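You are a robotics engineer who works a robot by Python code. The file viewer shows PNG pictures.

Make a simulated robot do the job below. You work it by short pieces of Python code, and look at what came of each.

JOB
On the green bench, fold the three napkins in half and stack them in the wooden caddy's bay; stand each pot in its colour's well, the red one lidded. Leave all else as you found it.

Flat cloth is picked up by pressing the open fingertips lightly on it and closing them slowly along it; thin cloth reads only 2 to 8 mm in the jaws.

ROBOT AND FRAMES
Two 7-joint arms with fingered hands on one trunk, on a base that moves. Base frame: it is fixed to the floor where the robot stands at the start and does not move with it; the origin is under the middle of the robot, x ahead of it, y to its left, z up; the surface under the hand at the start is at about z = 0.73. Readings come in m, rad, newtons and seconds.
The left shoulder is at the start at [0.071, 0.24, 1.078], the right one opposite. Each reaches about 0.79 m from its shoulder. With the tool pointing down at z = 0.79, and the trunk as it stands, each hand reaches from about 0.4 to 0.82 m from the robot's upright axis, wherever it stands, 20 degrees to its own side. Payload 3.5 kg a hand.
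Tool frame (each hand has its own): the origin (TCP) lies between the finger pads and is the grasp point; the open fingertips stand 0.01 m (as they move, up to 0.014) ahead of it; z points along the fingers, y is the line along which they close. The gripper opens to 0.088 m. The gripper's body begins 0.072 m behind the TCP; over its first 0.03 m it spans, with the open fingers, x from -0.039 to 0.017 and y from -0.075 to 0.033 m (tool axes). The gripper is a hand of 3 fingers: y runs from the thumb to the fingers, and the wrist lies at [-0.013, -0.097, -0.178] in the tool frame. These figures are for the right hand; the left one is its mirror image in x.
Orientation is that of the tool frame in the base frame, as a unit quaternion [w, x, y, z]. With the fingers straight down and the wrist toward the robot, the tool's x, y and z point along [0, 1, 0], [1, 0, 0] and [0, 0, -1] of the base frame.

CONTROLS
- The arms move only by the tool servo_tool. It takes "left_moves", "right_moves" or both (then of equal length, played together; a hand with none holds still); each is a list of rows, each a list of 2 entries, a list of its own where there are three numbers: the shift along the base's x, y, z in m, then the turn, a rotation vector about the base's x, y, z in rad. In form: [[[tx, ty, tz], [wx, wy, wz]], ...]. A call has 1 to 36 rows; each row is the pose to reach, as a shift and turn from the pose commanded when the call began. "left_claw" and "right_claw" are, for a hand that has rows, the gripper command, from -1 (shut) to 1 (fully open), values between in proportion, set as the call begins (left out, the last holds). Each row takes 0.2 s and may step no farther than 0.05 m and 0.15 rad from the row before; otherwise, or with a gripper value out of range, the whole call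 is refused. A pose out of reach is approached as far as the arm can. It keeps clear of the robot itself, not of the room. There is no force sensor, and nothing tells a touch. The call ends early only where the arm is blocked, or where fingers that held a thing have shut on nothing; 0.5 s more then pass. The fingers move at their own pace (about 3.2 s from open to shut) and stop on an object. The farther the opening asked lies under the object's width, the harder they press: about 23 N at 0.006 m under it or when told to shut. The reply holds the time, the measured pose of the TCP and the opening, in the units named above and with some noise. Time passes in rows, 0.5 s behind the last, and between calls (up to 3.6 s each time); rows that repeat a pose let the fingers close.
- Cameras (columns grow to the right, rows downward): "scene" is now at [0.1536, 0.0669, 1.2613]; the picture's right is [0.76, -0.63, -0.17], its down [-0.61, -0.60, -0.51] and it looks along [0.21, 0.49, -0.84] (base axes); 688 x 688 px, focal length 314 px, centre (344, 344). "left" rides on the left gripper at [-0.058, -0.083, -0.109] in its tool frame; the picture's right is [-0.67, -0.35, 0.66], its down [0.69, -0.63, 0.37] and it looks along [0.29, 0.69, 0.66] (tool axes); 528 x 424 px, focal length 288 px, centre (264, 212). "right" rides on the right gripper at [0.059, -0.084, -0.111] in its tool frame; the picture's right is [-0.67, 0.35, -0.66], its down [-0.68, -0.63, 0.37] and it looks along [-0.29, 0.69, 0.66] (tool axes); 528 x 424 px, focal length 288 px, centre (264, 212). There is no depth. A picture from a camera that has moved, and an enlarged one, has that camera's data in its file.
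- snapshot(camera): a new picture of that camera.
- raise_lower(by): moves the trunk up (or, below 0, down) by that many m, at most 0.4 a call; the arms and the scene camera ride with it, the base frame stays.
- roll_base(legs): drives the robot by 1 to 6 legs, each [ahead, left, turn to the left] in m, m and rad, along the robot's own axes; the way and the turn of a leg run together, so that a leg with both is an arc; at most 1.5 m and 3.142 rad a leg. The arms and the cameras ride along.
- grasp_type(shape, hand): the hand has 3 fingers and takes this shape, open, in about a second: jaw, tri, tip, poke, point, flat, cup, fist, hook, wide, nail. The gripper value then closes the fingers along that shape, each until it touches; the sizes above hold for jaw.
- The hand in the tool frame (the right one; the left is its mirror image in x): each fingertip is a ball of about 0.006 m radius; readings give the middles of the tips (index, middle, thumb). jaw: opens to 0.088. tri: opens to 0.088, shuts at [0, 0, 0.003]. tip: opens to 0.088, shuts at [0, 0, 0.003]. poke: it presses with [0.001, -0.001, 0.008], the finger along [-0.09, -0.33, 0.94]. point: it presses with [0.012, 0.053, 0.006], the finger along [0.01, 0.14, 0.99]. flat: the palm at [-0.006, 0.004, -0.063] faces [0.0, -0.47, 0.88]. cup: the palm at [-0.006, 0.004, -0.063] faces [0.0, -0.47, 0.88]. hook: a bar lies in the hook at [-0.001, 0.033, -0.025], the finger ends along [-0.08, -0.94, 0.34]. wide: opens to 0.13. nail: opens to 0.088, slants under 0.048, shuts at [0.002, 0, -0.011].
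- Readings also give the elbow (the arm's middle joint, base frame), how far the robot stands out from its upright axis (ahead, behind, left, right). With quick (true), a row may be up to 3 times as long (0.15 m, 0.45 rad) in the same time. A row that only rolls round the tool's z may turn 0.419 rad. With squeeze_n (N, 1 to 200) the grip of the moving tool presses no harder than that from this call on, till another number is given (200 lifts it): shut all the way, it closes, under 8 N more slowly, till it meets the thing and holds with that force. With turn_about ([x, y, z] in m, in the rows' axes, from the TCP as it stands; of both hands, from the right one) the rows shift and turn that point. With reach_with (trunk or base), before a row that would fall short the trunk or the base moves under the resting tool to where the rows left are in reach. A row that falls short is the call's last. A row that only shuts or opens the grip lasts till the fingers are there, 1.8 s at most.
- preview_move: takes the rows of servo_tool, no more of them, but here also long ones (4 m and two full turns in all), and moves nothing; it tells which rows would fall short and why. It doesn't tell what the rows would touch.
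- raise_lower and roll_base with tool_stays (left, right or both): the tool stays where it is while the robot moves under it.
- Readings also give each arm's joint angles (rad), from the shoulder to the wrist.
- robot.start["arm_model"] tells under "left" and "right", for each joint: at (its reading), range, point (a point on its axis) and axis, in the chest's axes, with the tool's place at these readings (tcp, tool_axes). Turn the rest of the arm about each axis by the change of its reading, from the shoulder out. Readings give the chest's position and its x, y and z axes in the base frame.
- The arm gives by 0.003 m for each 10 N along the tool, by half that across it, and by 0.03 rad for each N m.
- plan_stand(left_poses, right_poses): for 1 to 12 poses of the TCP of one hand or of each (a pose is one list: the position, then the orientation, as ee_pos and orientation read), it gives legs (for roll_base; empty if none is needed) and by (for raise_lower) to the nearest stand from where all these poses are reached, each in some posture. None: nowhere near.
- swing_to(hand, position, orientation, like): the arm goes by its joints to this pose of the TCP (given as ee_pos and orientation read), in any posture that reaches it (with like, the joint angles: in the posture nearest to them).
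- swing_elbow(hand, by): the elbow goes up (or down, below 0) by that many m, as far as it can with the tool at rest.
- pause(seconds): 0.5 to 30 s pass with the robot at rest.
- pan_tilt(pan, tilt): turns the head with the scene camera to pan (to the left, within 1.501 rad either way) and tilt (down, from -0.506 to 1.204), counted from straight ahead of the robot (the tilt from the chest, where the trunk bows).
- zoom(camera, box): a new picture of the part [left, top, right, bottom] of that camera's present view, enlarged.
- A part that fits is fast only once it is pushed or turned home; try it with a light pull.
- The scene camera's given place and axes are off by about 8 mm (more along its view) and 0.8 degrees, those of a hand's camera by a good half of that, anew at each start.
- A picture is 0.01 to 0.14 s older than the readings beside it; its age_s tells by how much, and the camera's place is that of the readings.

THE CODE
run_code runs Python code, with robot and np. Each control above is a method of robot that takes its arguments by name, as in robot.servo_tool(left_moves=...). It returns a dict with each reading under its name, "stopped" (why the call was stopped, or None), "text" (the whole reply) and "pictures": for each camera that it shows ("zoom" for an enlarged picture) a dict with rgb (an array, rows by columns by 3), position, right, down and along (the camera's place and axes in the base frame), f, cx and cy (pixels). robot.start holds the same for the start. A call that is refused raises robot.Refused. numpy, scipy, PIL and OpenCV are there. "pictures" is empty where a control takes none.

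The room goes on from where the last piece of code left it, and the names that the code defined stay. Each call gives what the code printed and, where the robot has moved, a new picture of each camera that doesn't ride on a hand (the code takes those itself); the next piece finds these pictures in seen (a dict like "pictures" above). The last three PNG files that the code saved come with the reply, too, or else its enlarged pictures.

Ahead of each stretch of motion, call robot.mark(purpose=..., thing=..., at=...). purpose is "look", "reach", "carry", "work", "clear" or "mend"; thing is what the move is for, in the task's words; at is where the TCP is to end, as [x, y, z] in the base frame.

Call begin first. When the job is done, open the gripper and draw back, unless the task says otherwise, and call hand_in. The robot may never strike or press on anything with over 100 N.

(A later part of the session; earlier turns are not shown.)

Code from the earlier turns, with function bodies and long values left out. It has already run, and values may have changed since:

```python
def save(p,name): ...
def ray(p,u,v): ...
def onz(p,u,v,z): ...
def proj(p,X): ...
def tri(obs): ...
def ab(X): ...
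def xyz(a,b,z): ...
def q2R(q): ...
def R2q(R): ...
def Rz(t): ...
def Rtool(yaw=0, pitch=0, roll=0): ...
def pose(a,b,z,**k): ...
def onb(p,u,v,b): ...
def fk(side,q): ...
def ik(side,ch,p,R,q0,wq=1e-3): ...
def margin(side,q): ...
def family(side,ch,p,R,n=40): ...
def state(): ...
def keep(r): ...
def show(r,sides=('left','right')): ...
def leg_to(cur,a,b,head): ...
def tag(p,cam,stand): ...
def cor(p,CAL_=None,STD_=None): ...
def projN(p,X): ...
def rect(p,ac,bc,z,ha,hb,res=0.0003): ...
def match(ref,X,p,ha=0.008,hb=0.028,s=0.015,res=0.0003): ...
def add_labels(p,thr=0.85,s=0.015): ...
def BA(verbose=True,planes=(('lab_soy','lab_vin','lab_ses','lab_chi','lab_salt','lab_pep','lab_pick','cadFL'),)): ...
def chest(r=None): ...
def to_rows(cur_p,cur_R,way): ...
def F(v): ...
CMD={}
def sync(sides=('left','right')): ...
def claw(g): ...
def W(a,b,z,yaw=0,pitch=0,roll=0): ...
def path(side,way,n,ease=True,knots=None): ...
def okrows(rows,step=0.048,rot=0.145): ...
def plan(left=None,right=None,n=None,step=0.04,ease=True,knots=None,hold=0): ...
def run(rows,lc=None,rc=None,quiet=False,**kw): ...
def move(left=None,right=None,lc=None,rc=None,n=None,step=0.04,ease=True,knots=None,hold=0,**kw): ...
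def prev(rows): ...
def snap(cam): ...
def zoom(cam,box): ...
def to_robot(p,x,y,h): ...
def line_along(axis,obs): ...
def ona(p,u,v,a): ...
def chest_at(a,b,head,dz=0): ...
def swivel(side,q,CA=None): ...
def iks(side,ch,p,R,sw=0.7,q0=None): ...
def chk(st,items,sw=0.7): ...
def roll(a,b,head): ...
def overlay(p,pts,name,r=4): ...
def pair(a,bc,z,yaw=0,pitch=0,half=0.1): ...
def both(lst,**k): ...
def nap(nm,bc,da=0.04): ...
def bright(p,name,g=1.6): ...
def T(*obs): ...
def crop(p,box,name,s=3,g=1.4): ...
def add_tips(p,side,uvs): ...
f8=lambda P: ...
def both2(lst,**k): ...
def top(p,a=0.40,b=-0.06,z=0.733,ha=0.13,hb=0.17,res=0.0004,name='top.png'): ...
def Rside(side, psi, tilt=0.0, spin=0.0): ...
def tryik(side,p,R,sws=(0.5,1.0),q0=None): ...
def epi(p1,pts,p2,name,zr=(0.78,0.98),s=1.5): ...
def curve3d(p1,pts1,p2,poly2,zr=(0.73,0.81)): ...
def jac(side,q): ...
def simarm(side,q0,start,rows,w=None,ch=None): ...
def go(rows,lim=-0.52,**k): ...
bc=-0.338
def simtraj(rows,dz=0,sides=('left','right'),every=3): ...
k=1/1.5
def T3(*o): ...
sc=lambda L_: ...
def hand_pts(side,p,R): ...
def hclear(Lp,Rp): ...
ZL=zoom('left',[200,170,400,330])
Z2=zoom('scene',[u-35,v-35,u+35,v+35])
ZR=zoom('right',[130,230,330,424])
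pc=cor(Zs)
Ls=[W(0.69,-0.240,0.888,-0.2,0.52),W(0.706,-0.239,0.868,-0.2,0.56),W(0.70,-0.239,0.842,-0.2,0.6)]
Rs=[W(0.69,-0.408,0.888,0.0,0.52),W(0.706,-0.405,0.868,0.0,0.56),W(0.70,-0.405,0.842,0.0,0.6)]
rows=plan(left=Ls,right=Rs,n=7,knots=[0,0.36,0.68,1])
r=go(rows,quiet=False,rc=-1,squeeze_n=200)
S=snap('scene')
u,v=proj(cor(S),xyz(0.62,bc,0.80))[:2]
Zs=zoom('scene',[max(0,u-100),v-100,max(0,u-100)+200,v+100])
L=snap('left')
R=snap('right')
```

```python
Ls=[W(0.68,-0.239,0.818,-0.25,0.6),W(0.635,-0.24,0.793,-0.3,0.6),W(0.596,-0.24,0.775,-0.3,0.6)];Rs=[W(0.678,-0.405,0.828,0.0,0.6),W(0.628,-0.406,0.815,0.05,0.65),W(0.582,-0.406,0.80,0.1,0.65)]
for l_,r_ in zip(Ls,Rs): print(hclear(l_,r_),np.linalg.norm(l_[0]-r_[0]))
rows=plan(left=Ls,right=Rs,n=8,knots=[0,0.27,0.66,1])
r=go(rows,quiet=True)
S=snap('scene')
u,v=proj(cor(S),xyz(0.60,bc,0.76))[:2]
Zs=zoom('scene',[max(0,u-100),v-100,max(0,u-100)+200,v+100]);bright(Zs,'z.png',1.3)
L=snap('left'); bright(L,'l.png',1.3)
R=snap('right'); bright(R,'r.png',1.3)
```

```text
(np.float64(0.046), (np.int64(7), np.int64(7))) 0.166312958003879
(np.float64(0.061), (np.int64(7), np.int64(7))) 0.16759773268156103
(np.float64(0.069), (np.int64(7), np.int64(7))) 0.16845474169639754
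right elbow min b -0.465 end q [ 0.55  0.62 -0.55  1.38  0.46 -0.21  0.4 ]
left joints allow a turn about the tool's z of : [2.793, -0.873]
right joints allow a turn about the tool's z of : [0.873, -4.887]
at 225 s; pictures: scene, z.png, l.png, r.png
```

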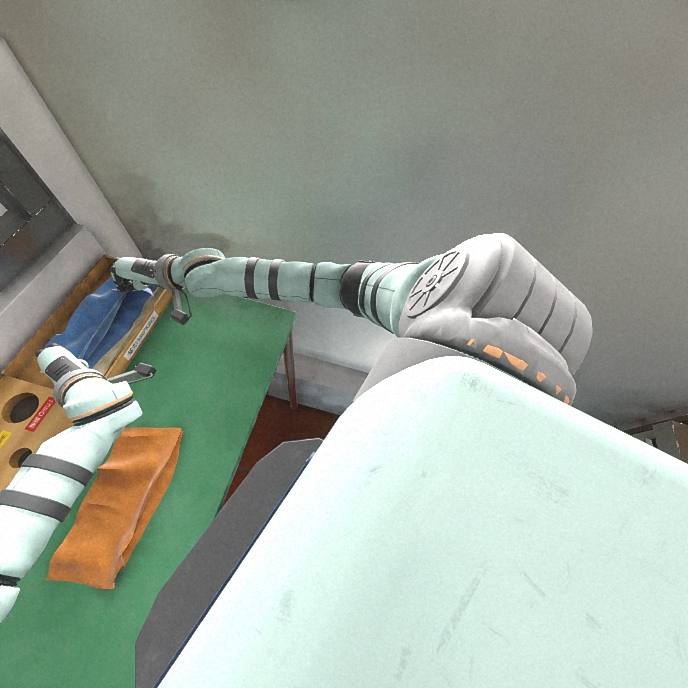

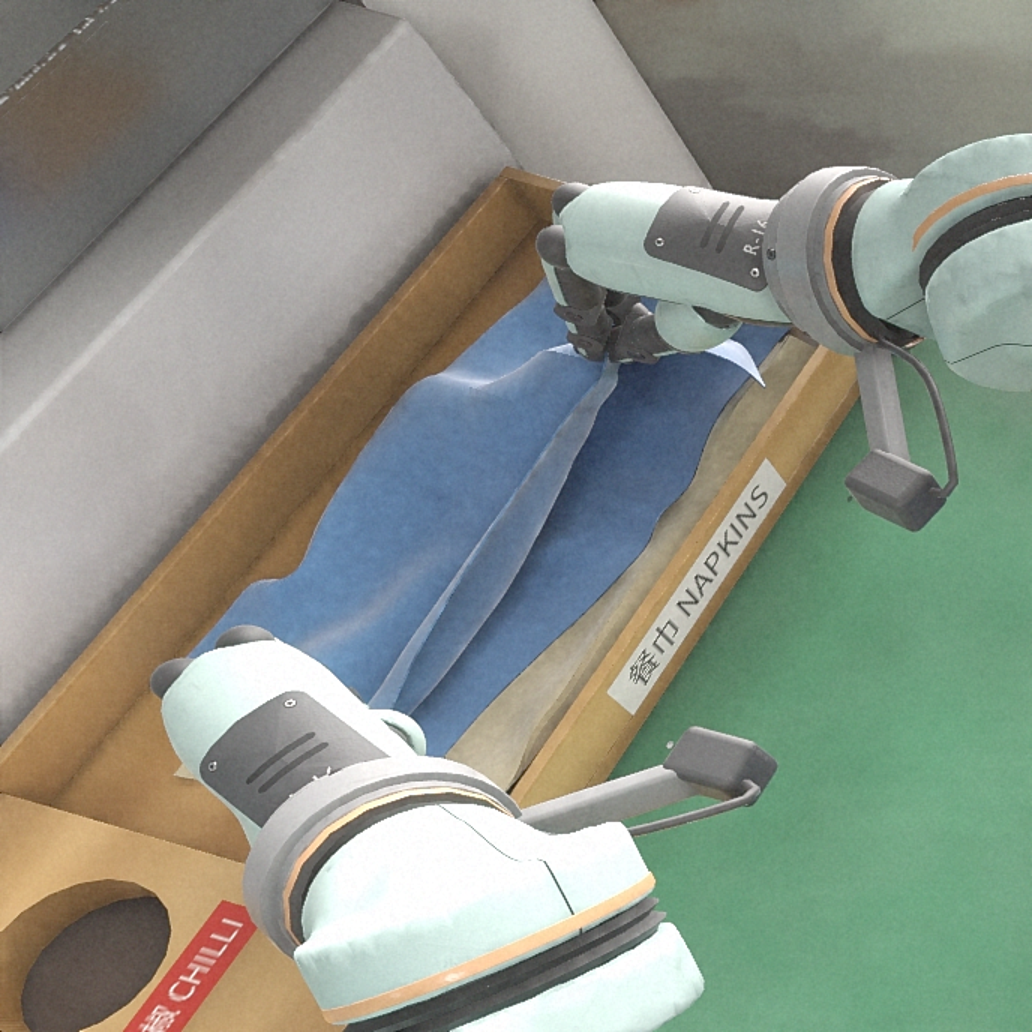

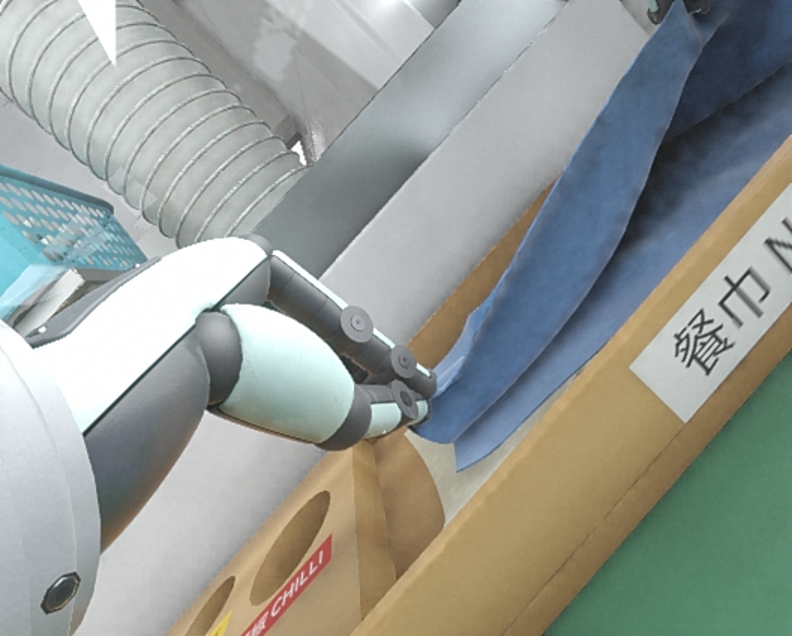

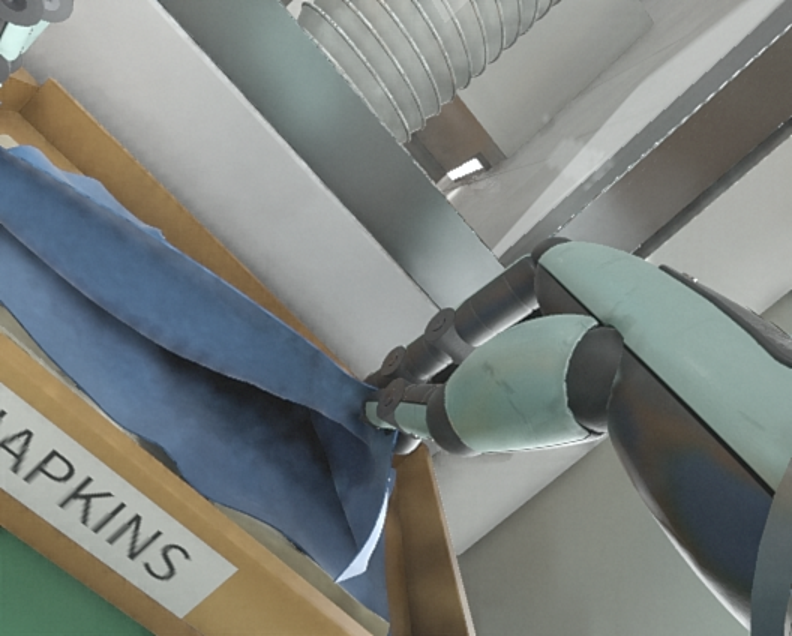

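```python
ZR=zoom('right',[170,250,320,410]);bright(ZR,'zr.png',1.4)
u,v=proj(cor(S),xyz(0.58,-0.44,0.77))[:2]
Z2=zoom('scene',[u-30,v-30,u+30,v+30]);bright(Z2,'z2.png',1.4)
print('flap tip');T3((Zs,765,386),(R,335,582))
pc=cor(Zs)
for n_,(u,v) in dict(f1=(545,282),f2=(445,370),f3=(412,382),f4=(350,470),f5=(300,568),f6=(250,585),f7=(195,650)).items(): print(n_,np.round(ab(onz(pc,u*k,v*k,0.748)),3))
```

```text
flap tip
[ 0.5511 -0.4268  0.7569] 1.1
f1 [ 0.669 -0.448  0.748]
f2 [ 0.678 -0.395  0.748]
f3 [ 0.686 -0.386  0.748]
f4 [ 0.681 -0.342  0.748]
f5 [ 0.67  -0.299  0.748]
f6 [ 0.682 -0.287  0.748]
f7 [ 0.681 -0.257  0.748]
at 225 s; pictures: zr.png, z2.png
```

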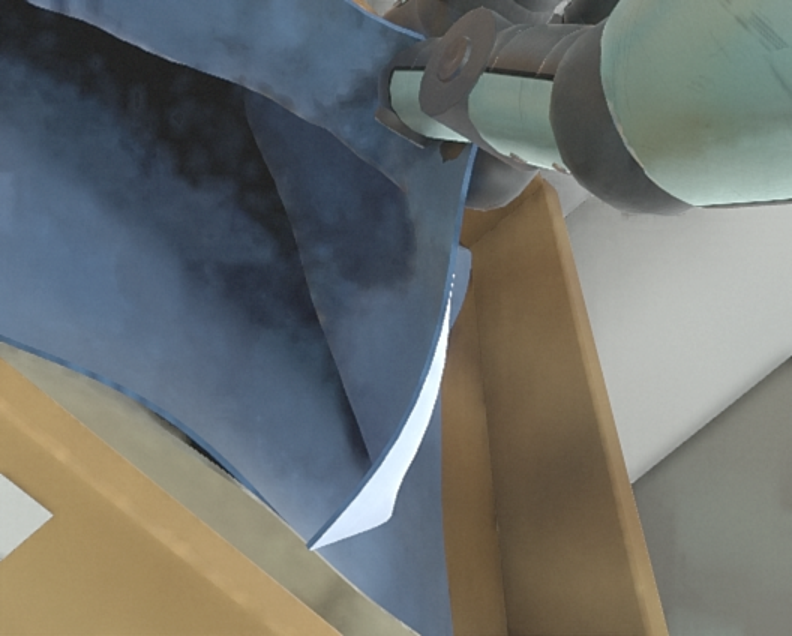

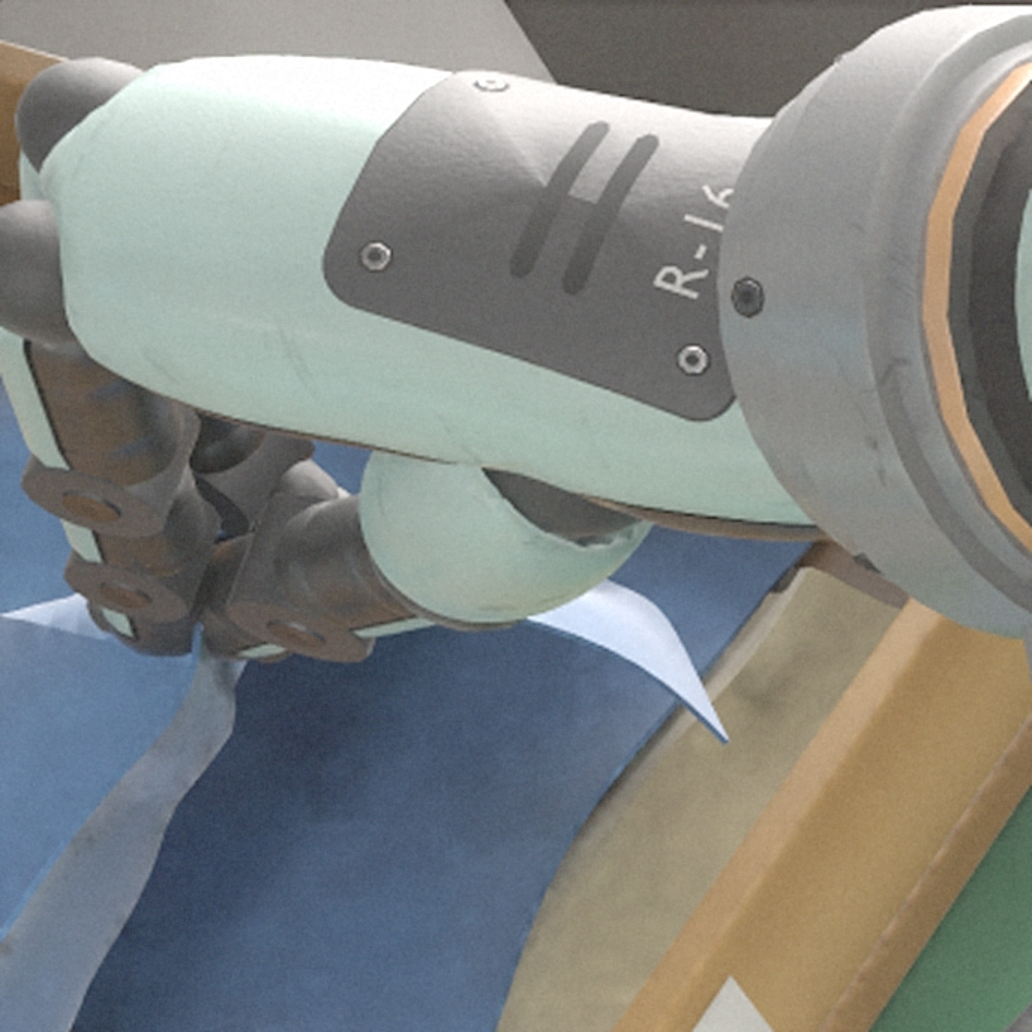

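```python
Ls=[W(0.598,-0.27,0.784,-0.3,0.55),W(0.586,-0.258,0.774,-0.3,0.45),W(0.573,-0.242,0.768,-0.25,0.35)];Rs=[W(0.592,-0.436,0.807,0.25,0.6),W(0.582,-0.424,0.782,0.22,0.48),W(0.572,-0.409,0.768,0.15,0.35)]
for l_,r_ in zip(Ls,Rs): print(hclear(l_,r_),np.linalg.norm(l_[0]-r_[0]))
rows=plan(left=Ls,right=Rs,n=9,knots=[0,0.38,0.7,1])
r=go(rows,quiet=True)
S=snap('scene')
u,v=proj(cor(S),xyz(0.60,bc,0.76))[:2]
Zs=zoom('scene',[max(0,u-100),v-100,max(0,u-100)+200,v+100]);bright(Zs,'z.png',1.3)
L=snap('left'); bright(L,'l.png',1.3)
R=snap('right'); bright(R,'r.png',1.3)
```

```text
(np.float64(0.089), (np.int64(7), np.int64(7))) 0.16769317219254934
(np.float64(0.081), (np.int64(7), np.int64(7))) 0.16624078921853083
(np.float64(0.061), (np.int64(7), np.int64(7))) 0.16700299398513788
right elbow min b -0.517 end q [ 0.83  0.81 -1.01  1.32  0.7  -0.35  0.65]
left joints allow a turn about the tool's z of : [2.269, -0.873]
right joints allow a turn about the tool's z of : [2.618, -0.175]
at 227 s; pictures: scene, z.png, l.png, r.png
```

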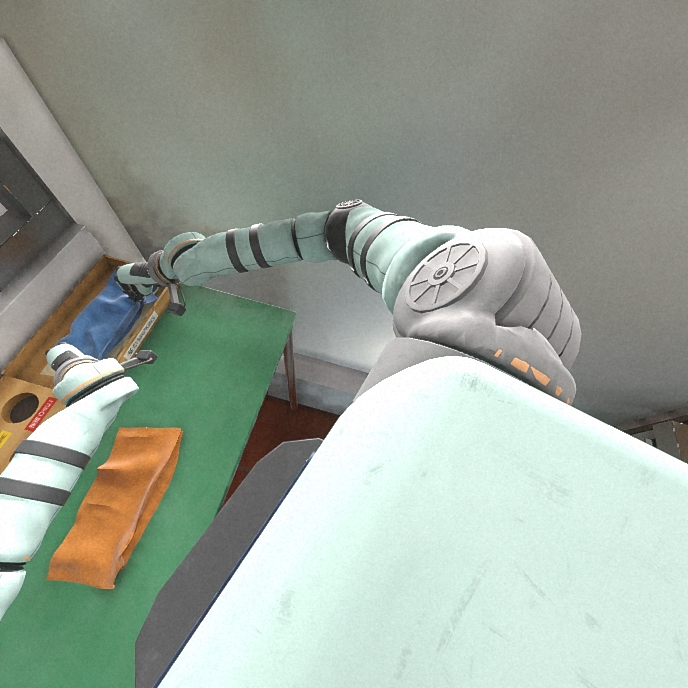

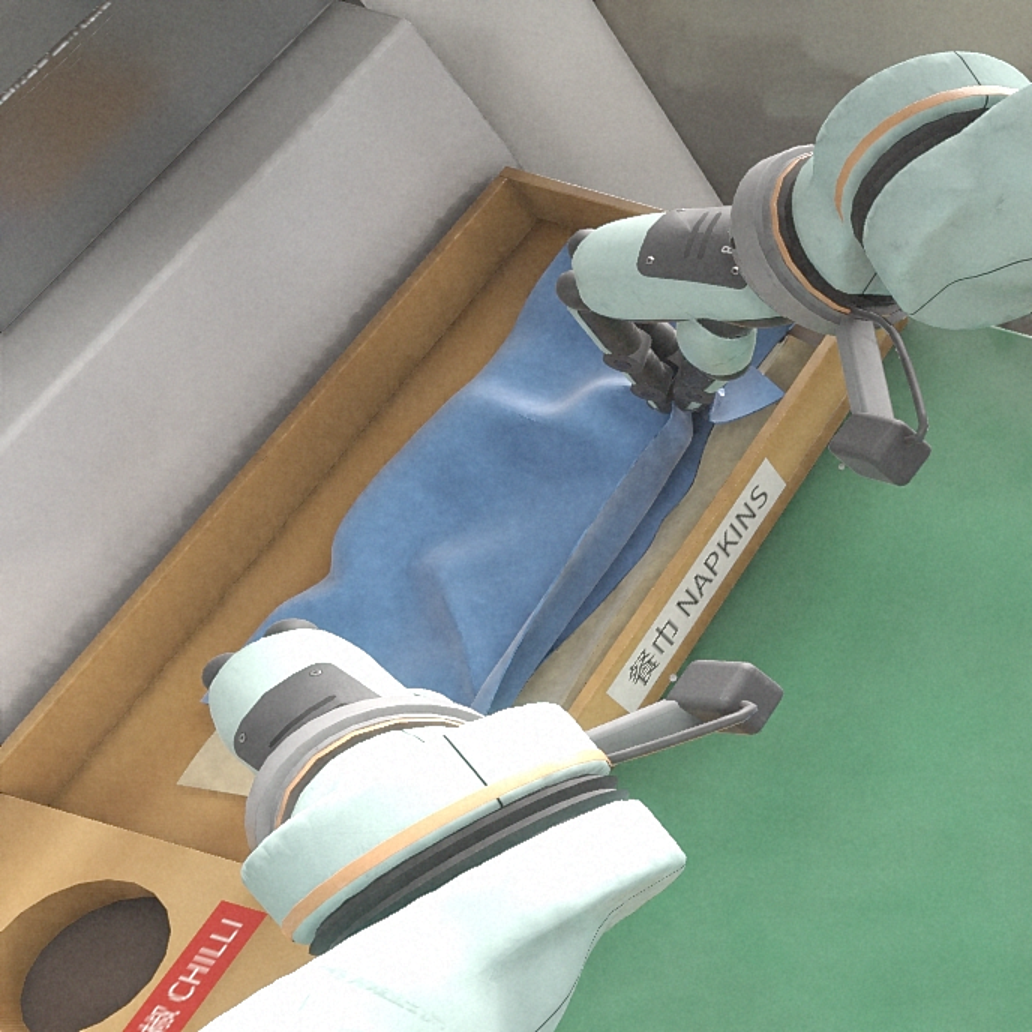

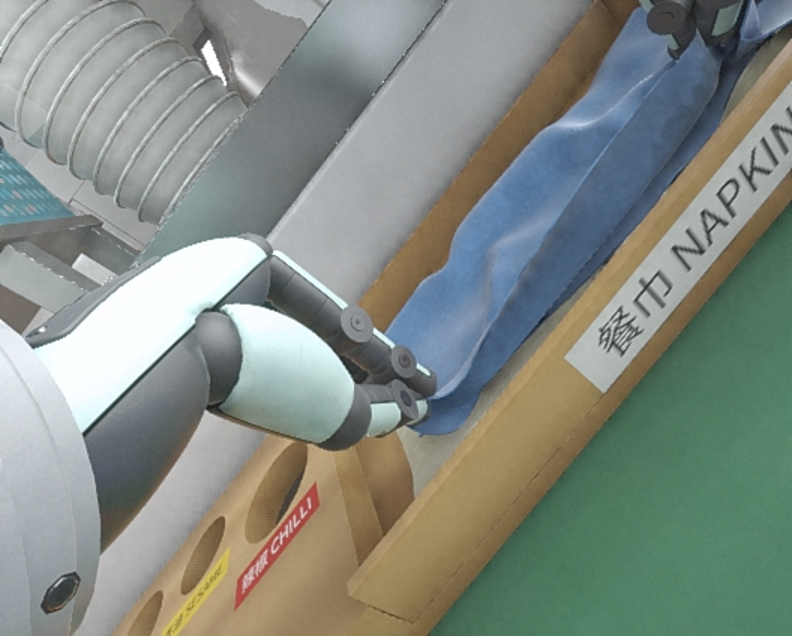

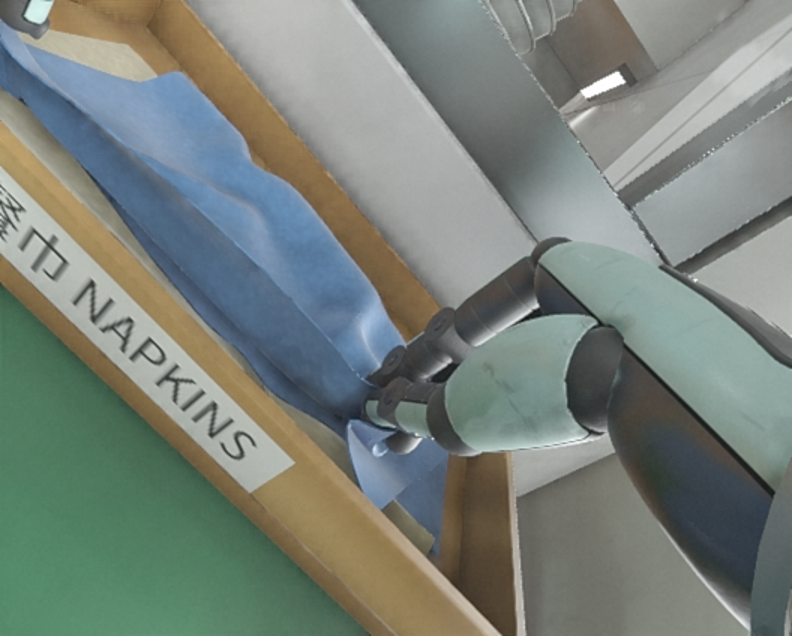

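```python
robot.mark(purpose='clear',thing='blue napkin',at=F(xyz(0.535,-0.42,0.82)))
rows=plan(right=[W(0.562,-0.411,0.772,0.12,0.38),W(0.55,-0.414,0.79,0.08,0.4),W(0.535,-0.425,0.825,0.0,0.4)],n=6)
rows={'right':[[[0,0,0],[0,0,0]]]*3+rows['right']}
r=go(rows,rc=claw(0.024),quiet=True)
S=snap('scene')
u,v=proj(cor(S),xyz(0.60,bc,0.76))[:2]
Zs=zoom('scene',[max(0,u-100),v-100,max(0,u-100)+200,v+100]);bright(Zs,'z.png',1.3)
L=snap('left'); bright(L,'l.png',1.3)
R=snap('right'); bright(R,'r.png',1.3)
```

```text
right elbow min b -0.519 end q [ 0.61  0.88 -0.69  1.67  0.54 -0.67  0.89]
right joints allow a turn about the tool's z of : [2.793, -0.349]
at 230 s; pictures: scene, z.png, l.png, r.png
```

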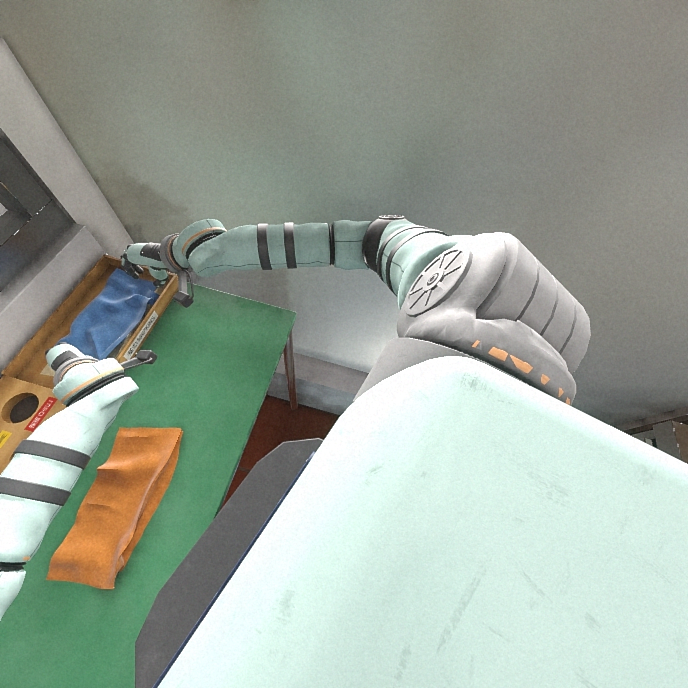

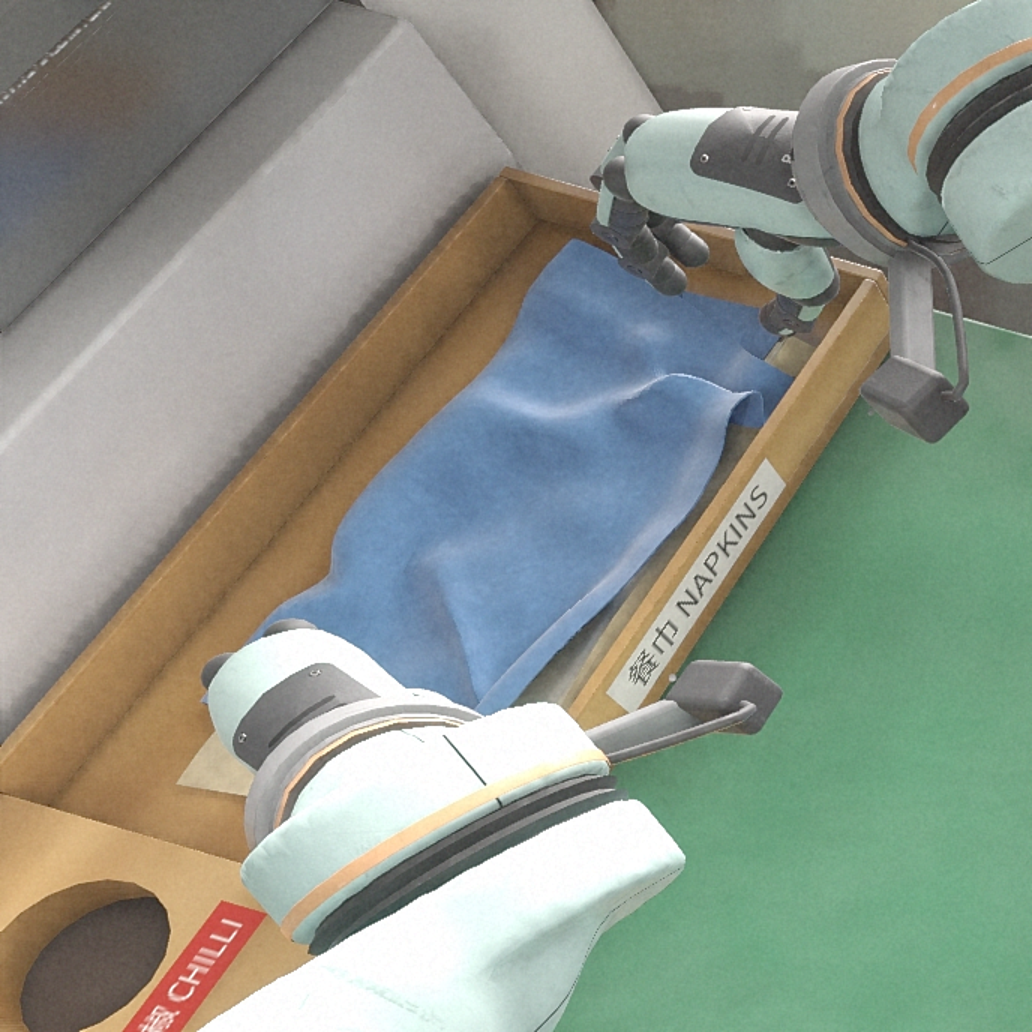

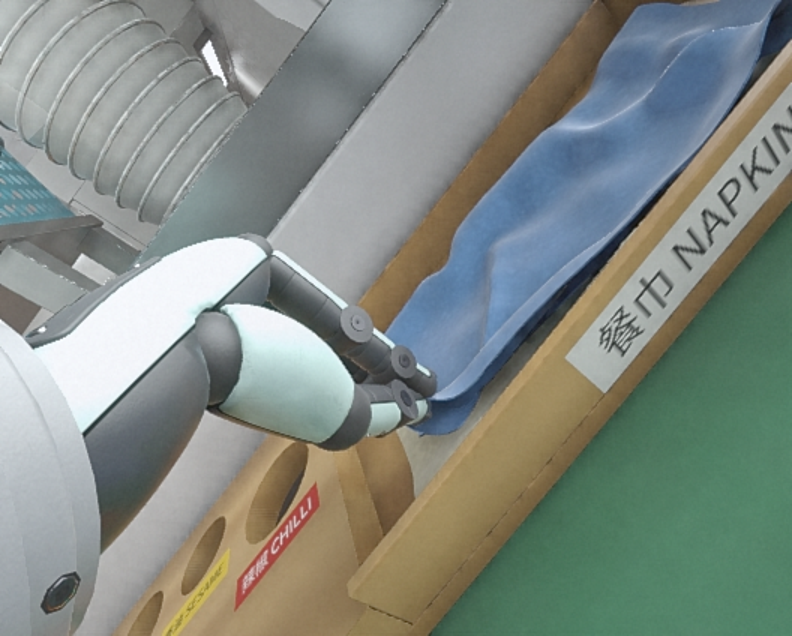

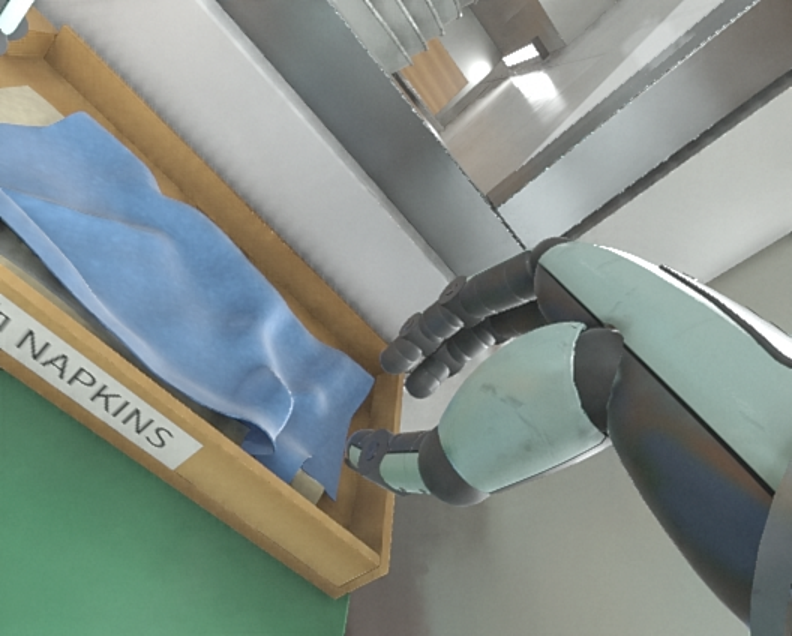

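```python
ZR=zoom('right',[130,225,250,345]);bright(ZR,'zr.png',1.4)
u,v=proj(cor(S),xyz(0.575,-0.425,0.755))[:2]
Z2=zoom('scene',[u-26,v-26,u+26,v+26]);bright(Z2,'z2.png',1.4)
show(state())
```

```text
left ab [ 0.5729 -0.2418  0.7683] yaw,pitch,roll [-0.249  0.353  0.003] gap 0.0 elbow [0.374 0.088 0.955] q [0.935, 0.143, -1.107, 1.22, 0.187, -1.435, 1.876]
right ab [ 0.5342 -0.4264  0.8252] yaw,pitch,roll [ 0.006  0.4   -0.009] gap 0.0246 elbow [ 0.099 -0.515  0.987] q [0.597, 0.871, -0.682, 1.67, 0.536, -0.674, 0.873]
t 230.4 base [ 0.0417 -0.0323] -0.308 chest [ 0.0484 -0.0373  1.1608] [0.9896, 0.0649, -0.1285] out [0.63, 0.26, 0.3, 0.52]
at 230 s; pictures: zr.png, z2.png
```

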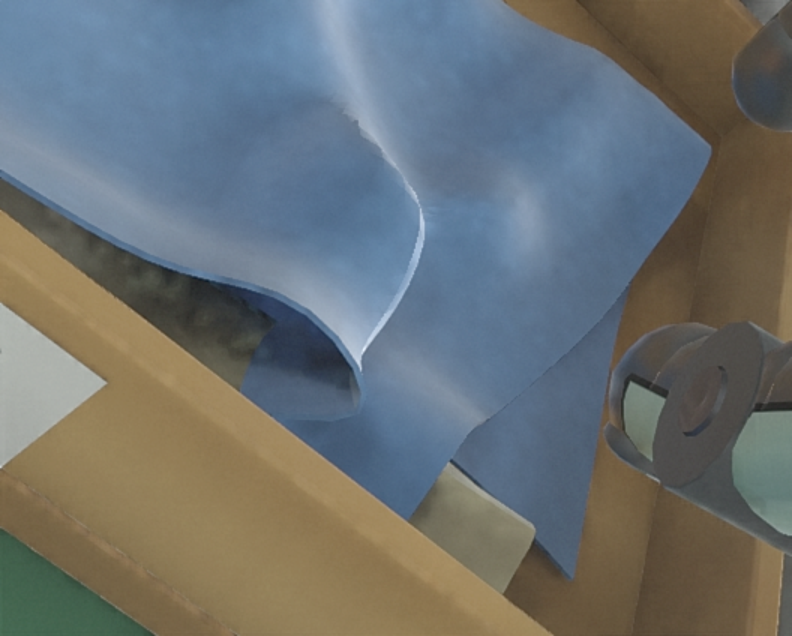

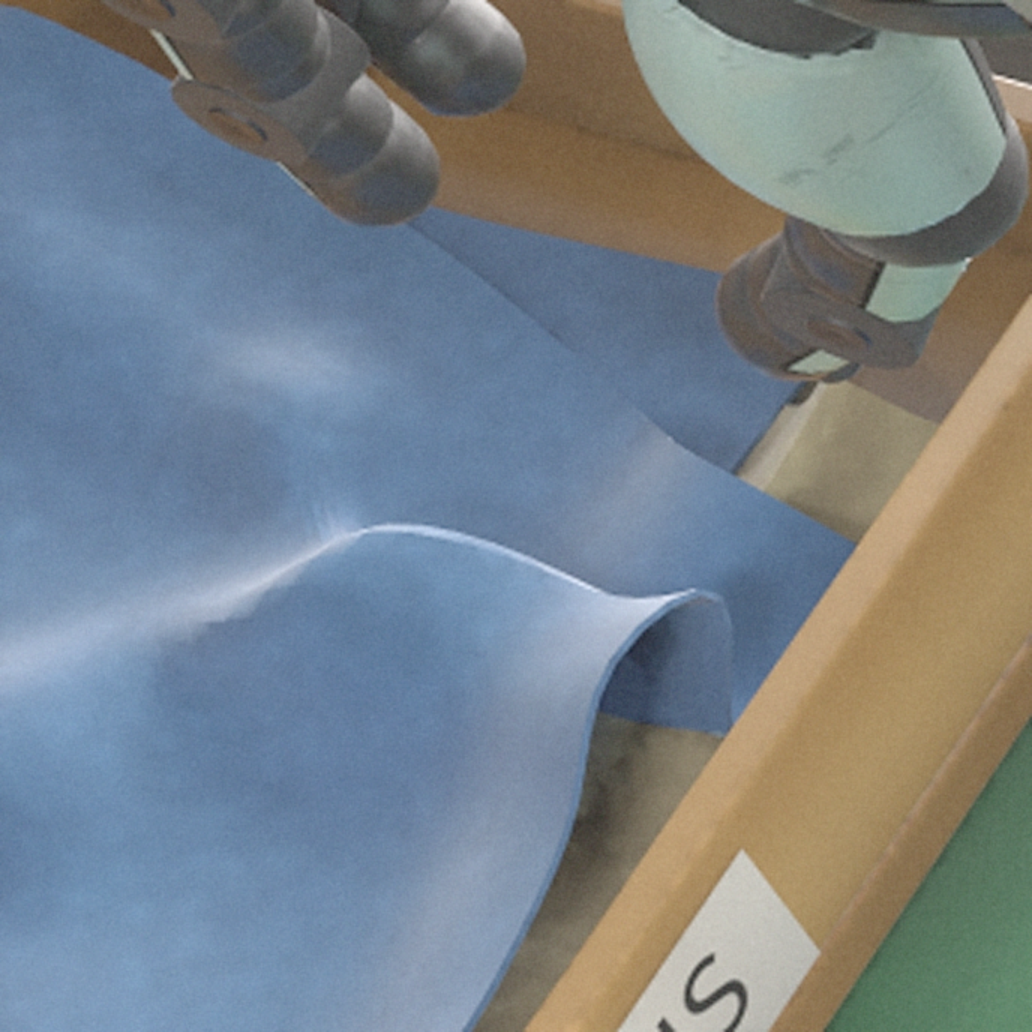

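```python
print('apex');T3((Z2,700,591),(ZR,360,368))
print('foot');T3((Z2,727,732),(ZR,275,420))
print('kink side');T3((Z2,672,440),(ZR,480,424))
print('edge');curve3d(Z2,sc([(660,615),(615,660),(590,730),(570,840),(520,950)]),ZR,sc([(360,368),(340,340),(305,310),(270,291),(220,279),(160,263),(80,225),(0,175)]));
print('ridge');curve3d(Z2,sc([(610,596),(540,562),(470,535),(400,526),(350,535),(250,600)]),ZR,sc([(362,358),(390,315),(412,275),(423,230),(418,200),(390,160),(350,115)]));
print('side');curve3d(Z2,sc([(850,543),(790,508),(735,473),(600,370),(450,255)]),ZR,sc([(395,545),(412,520),(450,460),(480,424),(560,358),(625,290),(690,200)]));
```

```text
apex
[ 0.5452 -0.417   0.7676] 2.7
foot
[ 0.5584 -0.4195  0.7366] 13.4
kink side
[ 0.5794 -0.4483  0.7408] 2.1
edge
(440, 410) [ 0.5522 -0.4164  0.7615] 0.3
(410, 440) [ 0.5545 -0.4105  0.76  ] 0.4
(393, 487) [ 0.5536 -0.4028  0.758 ] 0.2
(380, 560) [ 0.5507 -0.3915  0.7545] 0.5
(347, 633) [ 0.5502 -0.3792  0.7515] 0.3
ridge
(407, 397) [ 0.5732 -0.4265  0.742 ] 1.2
(360, 375) [ 0.5419 -0.4024  0.7935] 0.3
(313, 357) [ 0.569  -0.415   0.7695] 0.1
(267, 351) [ 0.6069 -0.4325  0.7315] 0.1
(233, 357) [ 0.5935 -0.4191  0.753 ] 0.3
(167, 400) [ 0.6007 -0.4097  0.75  ] 0.2
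side
(567, 362) [ 0.5626 -0.4475  0.73  ] 3.6
(527, 339) [ 0.571  -0.4496  0.73  ] 1.8
(490, 315) [ 0.5714 -0.4466  0.74  ] 0.2
(400, 247) [ 0.5925 -0.4545  0.7395] 0.3
(300, 170) [ 0.6201 -0.4659  0.7345] 0.0
at 230 s; pictures: none, as the robot has not moved
```

```python
def Wthumb(a,b,z,yaw,pitch,gap=0.05):
    R_=Rtool(yaw,pitch);return (xyz(a,b,z)-R_@np.array([0.0005,-(gap/2+0.007),0.003]),R_)
robot.mark(purpose='mend',thing='blue napkin',at=F(Wthumb(0.575,-0.464,0.746,-0.1,0.2)[0]))
rows=plan(right=[Wthumb(0.553,-0.437,0.785,-0.1,0.22),Wthumb(0.5595,-0.4345,0.7545,-0.1,0.2)],n=6)
simtraj(rows,0,('right',),2)
r=go(rows,rc=claw(0.05),lim=-0.525)
if r:
    ZR=zoom('right',[130,225,330,400]);bright(ZR,'zr.png',1.4)
    S=snap('scene');u,v=proj(cor(S),xyz(0.575,-0.425,0.755))[:2]
    Z2=zoom('scene',[u-26,v-26,u+26,v+26]);bright(Z2,'z2.png',1.4)
```

```text
right 0 [ 0.547 -0.429  0.823] [ 0.66  0.86 -0.71  1.61  0.61 -0.72  0.87] [ 0.115 -0.516  0.991] m 0.9
right 2 [ 0.576 -0.439  0.806] [ 0.79  0.78 -0.78  1.41  0.74 -0.79  0.84] [ 0.157 -0.501  0.999] m 1.11
right 4 [ 0.588 -0.44   0.777] [ 0.84  0.71 -0.82  1.24  0.76 -0.74  0.78] [ 0.176 -0.484  0.995] m 1.11
right 5 [ 0.59  -0.438  0.764] [ 0.84  0.68 -0.83  1.2   0.74 -0.7   0.76] [ 0.18  -0.478  0.99 ] m 1.08
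right elbow min b -0.516 end q [ 0.84  0.68 -0.83  1.2   0.74 -0.7   0.76]
right rows 6 err mm [-0.2 -1.  -0.3] tips [[0.0053, 0.0314, 0.0026], [-0.0091, 0.0319, 0.0033], [-0.0009, -0.0324, 0.0022]]
right ab [ 0.5898 -0.439   0.7635] yaw,pitch,roll [-0.097  0.202 -0.006] gap 0.0495 elbow [ 0.179 -0.475  0.99 ] q [0.833, 0.674, -0.82, 1.197, 0.73, -0.703, 0.759]
t 232.0 base [ 0.0417 -0.0323] -0.308 chest [ 0.0489 -0.0372  1.1608] [0.9895, 0.0649, -0.1289] out [0.7, 0.26, 0.3, 0.46]
right joints allow a turn about the tool's z of : [1.745, -0.175]
at 232 s; pictures: scene, zr.png, z2.png
```

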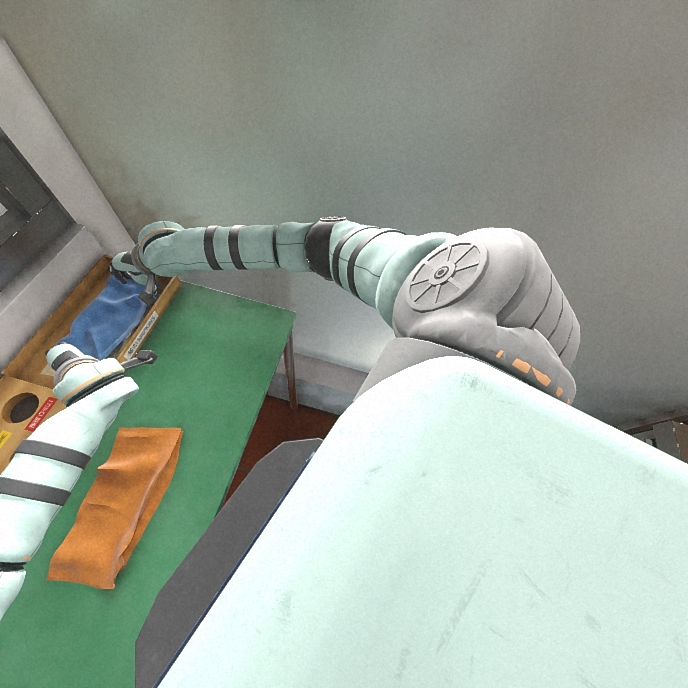

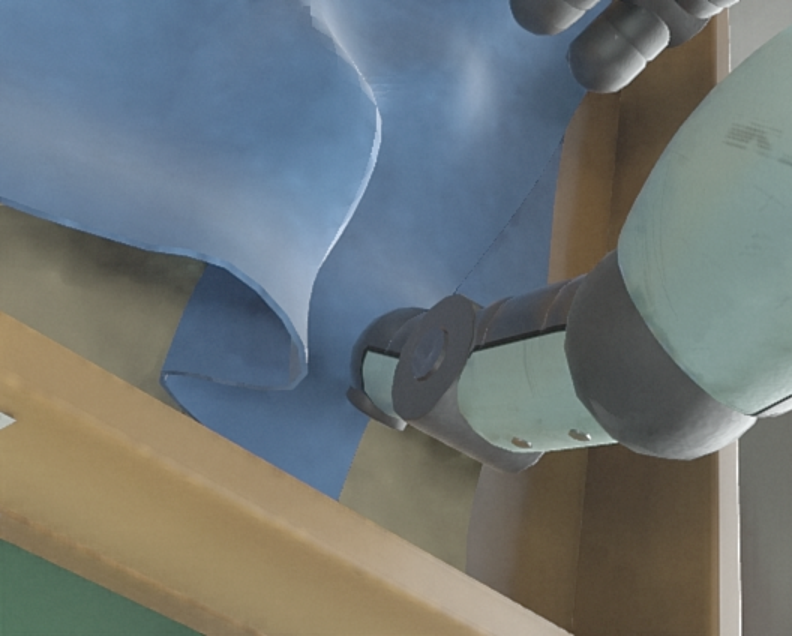

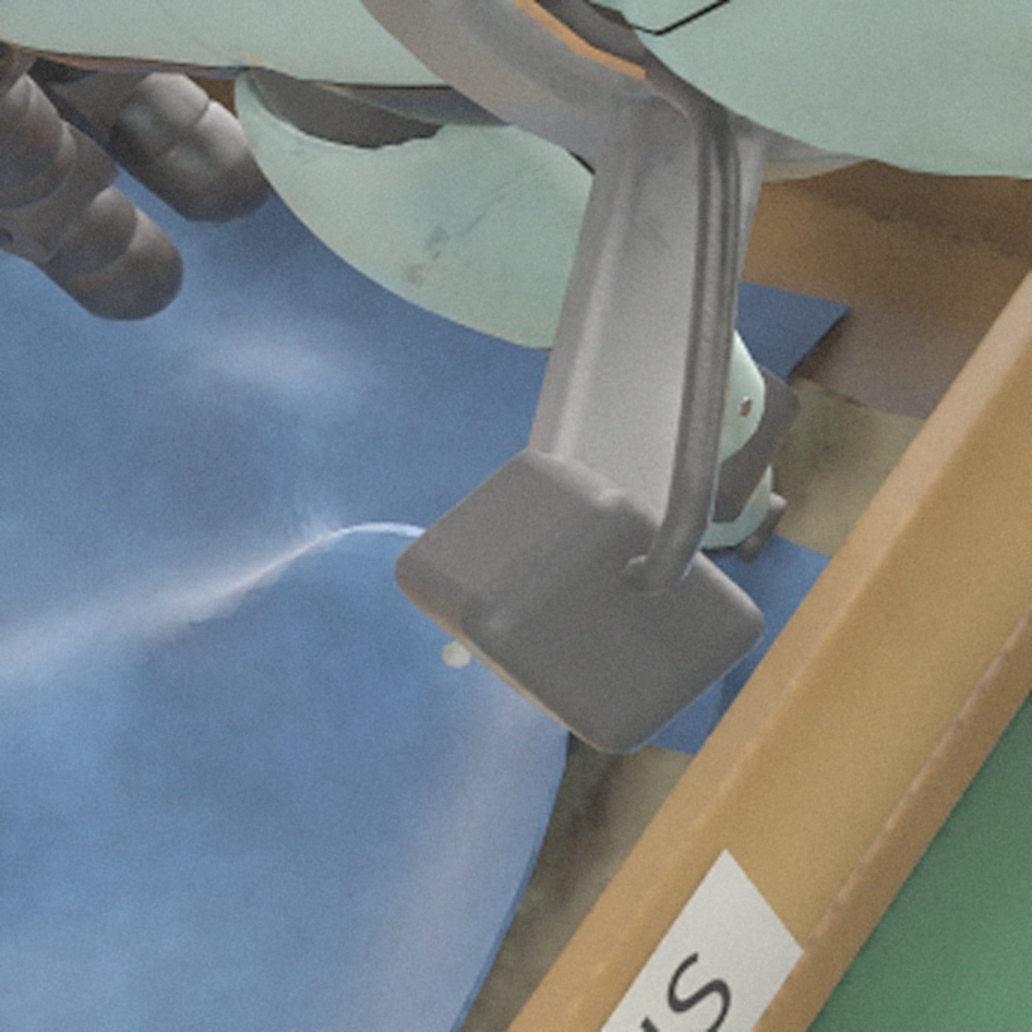

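```python
rows=plan(right=[Wthumb(0.5605,-0.4335,0.7475,-0.1,0.18),Wthumb(0.567,-0.447,0.7462,-0.1,0.18),Wthumb(0.575,-0.461,0.7455,-0.1,0.18)],n=8,knots=[0,0.28,0.64,1],ease=False)
r=go(rows,lim=-0.525)
if r:
    ZR=zoom('right',[100,195,330,400]);bright(ZR,'zr.png',1.4)
    S=snap('scene');u,v=proj(cor(S),xyz(0.575,-0.425,0.755))[:2]
    Z2=zoom('scene',[u-36,v-36,u+36,v+36]);bright(Z2,'z2.png',1.4)
```

```text
right elbow min b -0.474 end q [ 0.92  0.65 -0.88  0.98  0.9  -0.59  0.57]
right rows 8 err mm [-0.2 -0.5  1.1] tips [[0.0053, 0.0314, 0.0026], [-0.0091, 0.0319, 0.0033], [0.0011, -0.0311, 0.0027]]
right ab [ 0.6056 -0.4651  0.7553] yaw,pitch,roll [-0.097  0.184 -0.001] gap 0.0499 elbow [ 0.201 -0.467  1.003] q [0.92, 0.649, -0.88, 0.99, 0.899, -0.592, 0.567]
t 234.0 base [ 0.0417 -0.0323] -0.308 chest [ 0.0485 -0.0368  1.1608] [0.9896, 0.0649, -0.1285] out [0.73, 0.26, 0.3, 0.44]
right joints allow a turn about the tool's z of : [1.396, 0.0]
at 234 s; pictures: scene, zr.png, z2.png
```

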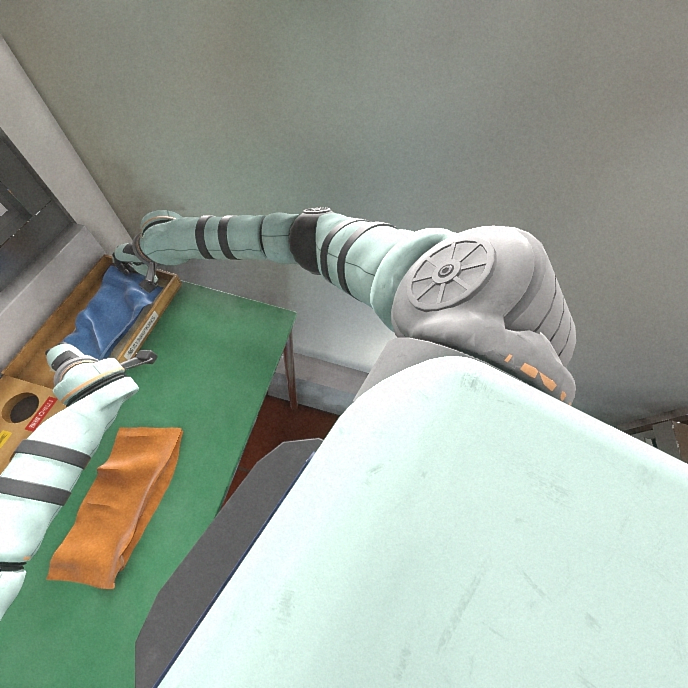

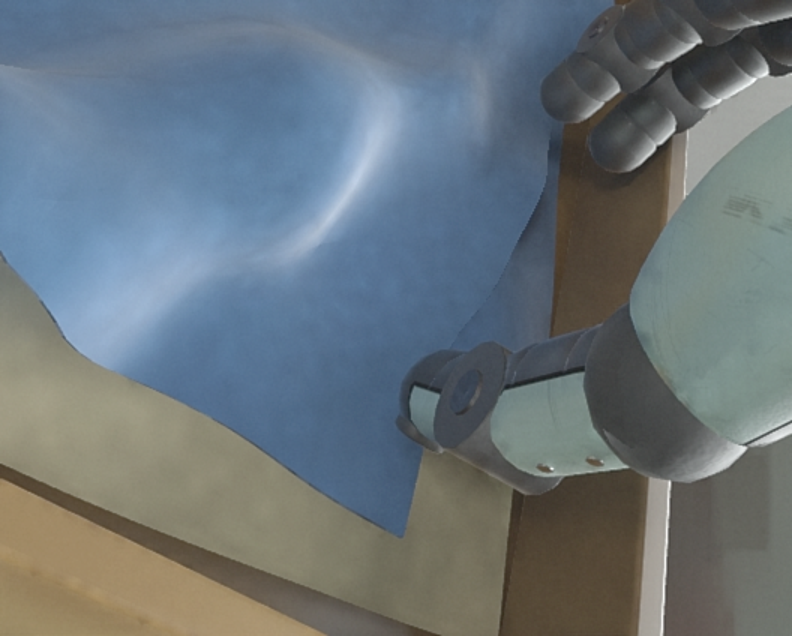

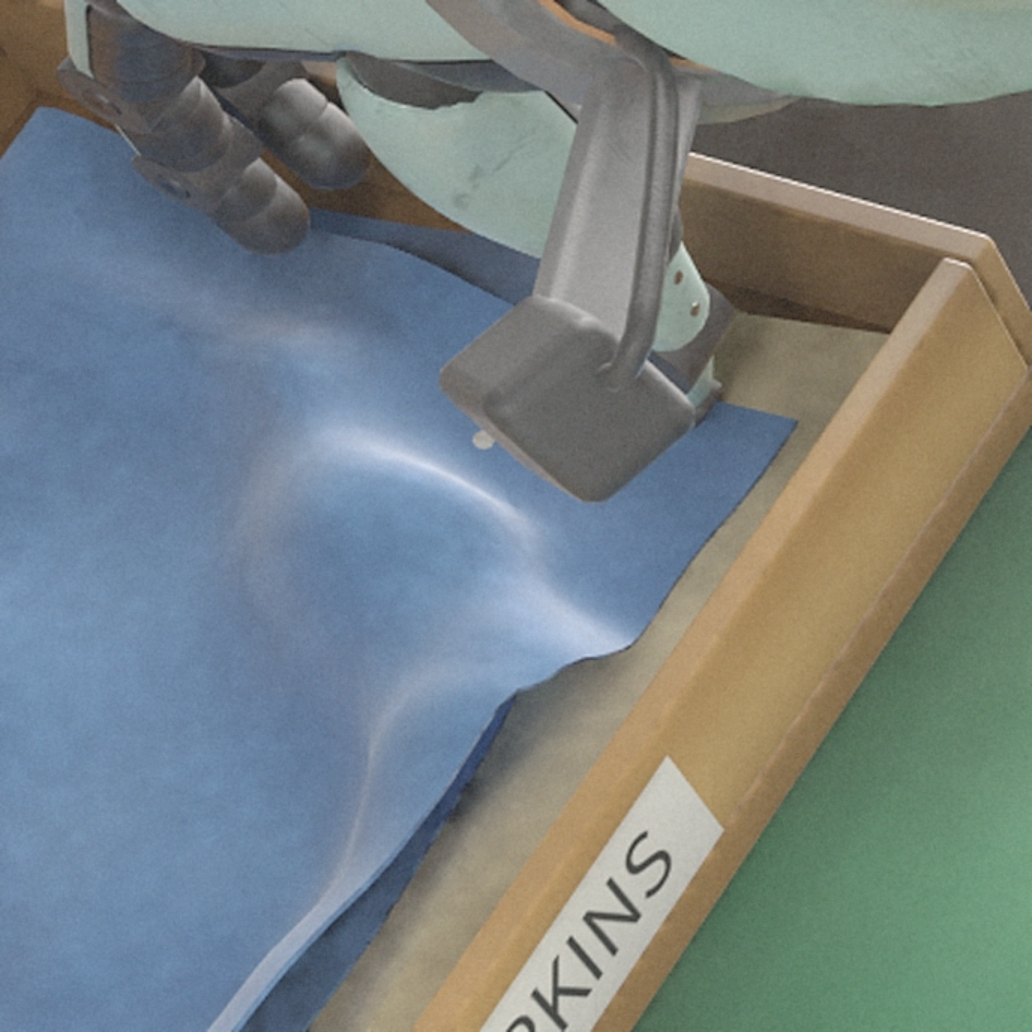

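```python
robot.mark(purpose='clear',thing='blue napkin',at=F(xyz(0.47,-0.30,0.86)))
rowsR=plan(right=[W(0.603,-0.463,0.775,-0.1,0.2),W(0.57,-0.445,0.82,-0.1,0.3),W(0.47,-0.39,0.86,-0.1,0.4)],n=11)['right']
rowsL=plan(left=[W(0.564,-0.24,0.773,-0.25,0.38),W(0.548,-0.232,0.80,-0.2,0.4),W(0.47,-0.16,0.86,-0.05,0.4)],n=8)['left']
rows={'left':[[[0,0,0],[0,0,0]]]*3+rowsL,'right':rowsR}
r=go(rows,lc=claw(0.026),quiet=False)
S=snap('scene')
u,v=proj(cor(S),xyz(0.60,bc,0.76))[:2]
Zs=zoom('scene',[max(0,u-100),v-100,max(0,u-100)+200,v+100]);bright(Zs,'z.png',1.3)
L=snap('left'); bright(L,'l.png',1.3)
R=snap('right'); bright(R,'r.png',1.3)
```

```text
right elbow min b -0.518 end q [ 0.43  0.89 -0.57  2.06  0.46 -1.06  1.16]
left rows 11 err mm [-0.1  0.5  0.7] tips [[-0.0051, 0.019, 0.0026], [0.009, 0.019, 0.0025], [-0.0001, -0.0202, 0.0023]]
right rows 11 err mm [-0.7 -1.1  0.7] tips [[0.0053, 0.0314, 0.0026], [-0.0091, 0.0319, 0.0033], [-0.0001, -0.0325, 0.0019]]
left ab [ 0.4699 -0.1595  0.8607] yaw,pitch,roll [-0.049  0.402 -0.001] gap 0.0264 elbow [0.301 0.133 0.89 ] q [0.578, 0.127, -0.946, 1.918, 0.168, -2.189, 1.943]
right ab [ 0.4693 -0.3911  0.8607] yaw,pitch,roll [-0.102  0.404  0.   ] gap 0.0499 elbow [ 0.052 -0.516  0.973] q [0.421, 0.897, -0.572, 2.061, 0.447, -1.045, 1.162]
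t 236.7 base [ 0.0417 -0.0323] -0.308 chest [ 0.0481 -0.0371  1.1599] [0.9895, 0.0649, -0.1291] out [0.57, 0.26, 0.31, 0.53]
left joints allow a turn about the tool's z of : [6.109, -0.349]
right joints allow a turn about the tool's z of : [1.571, -0.873]
at 237 s; pictures: scene, z.png, l.png, r.png
```

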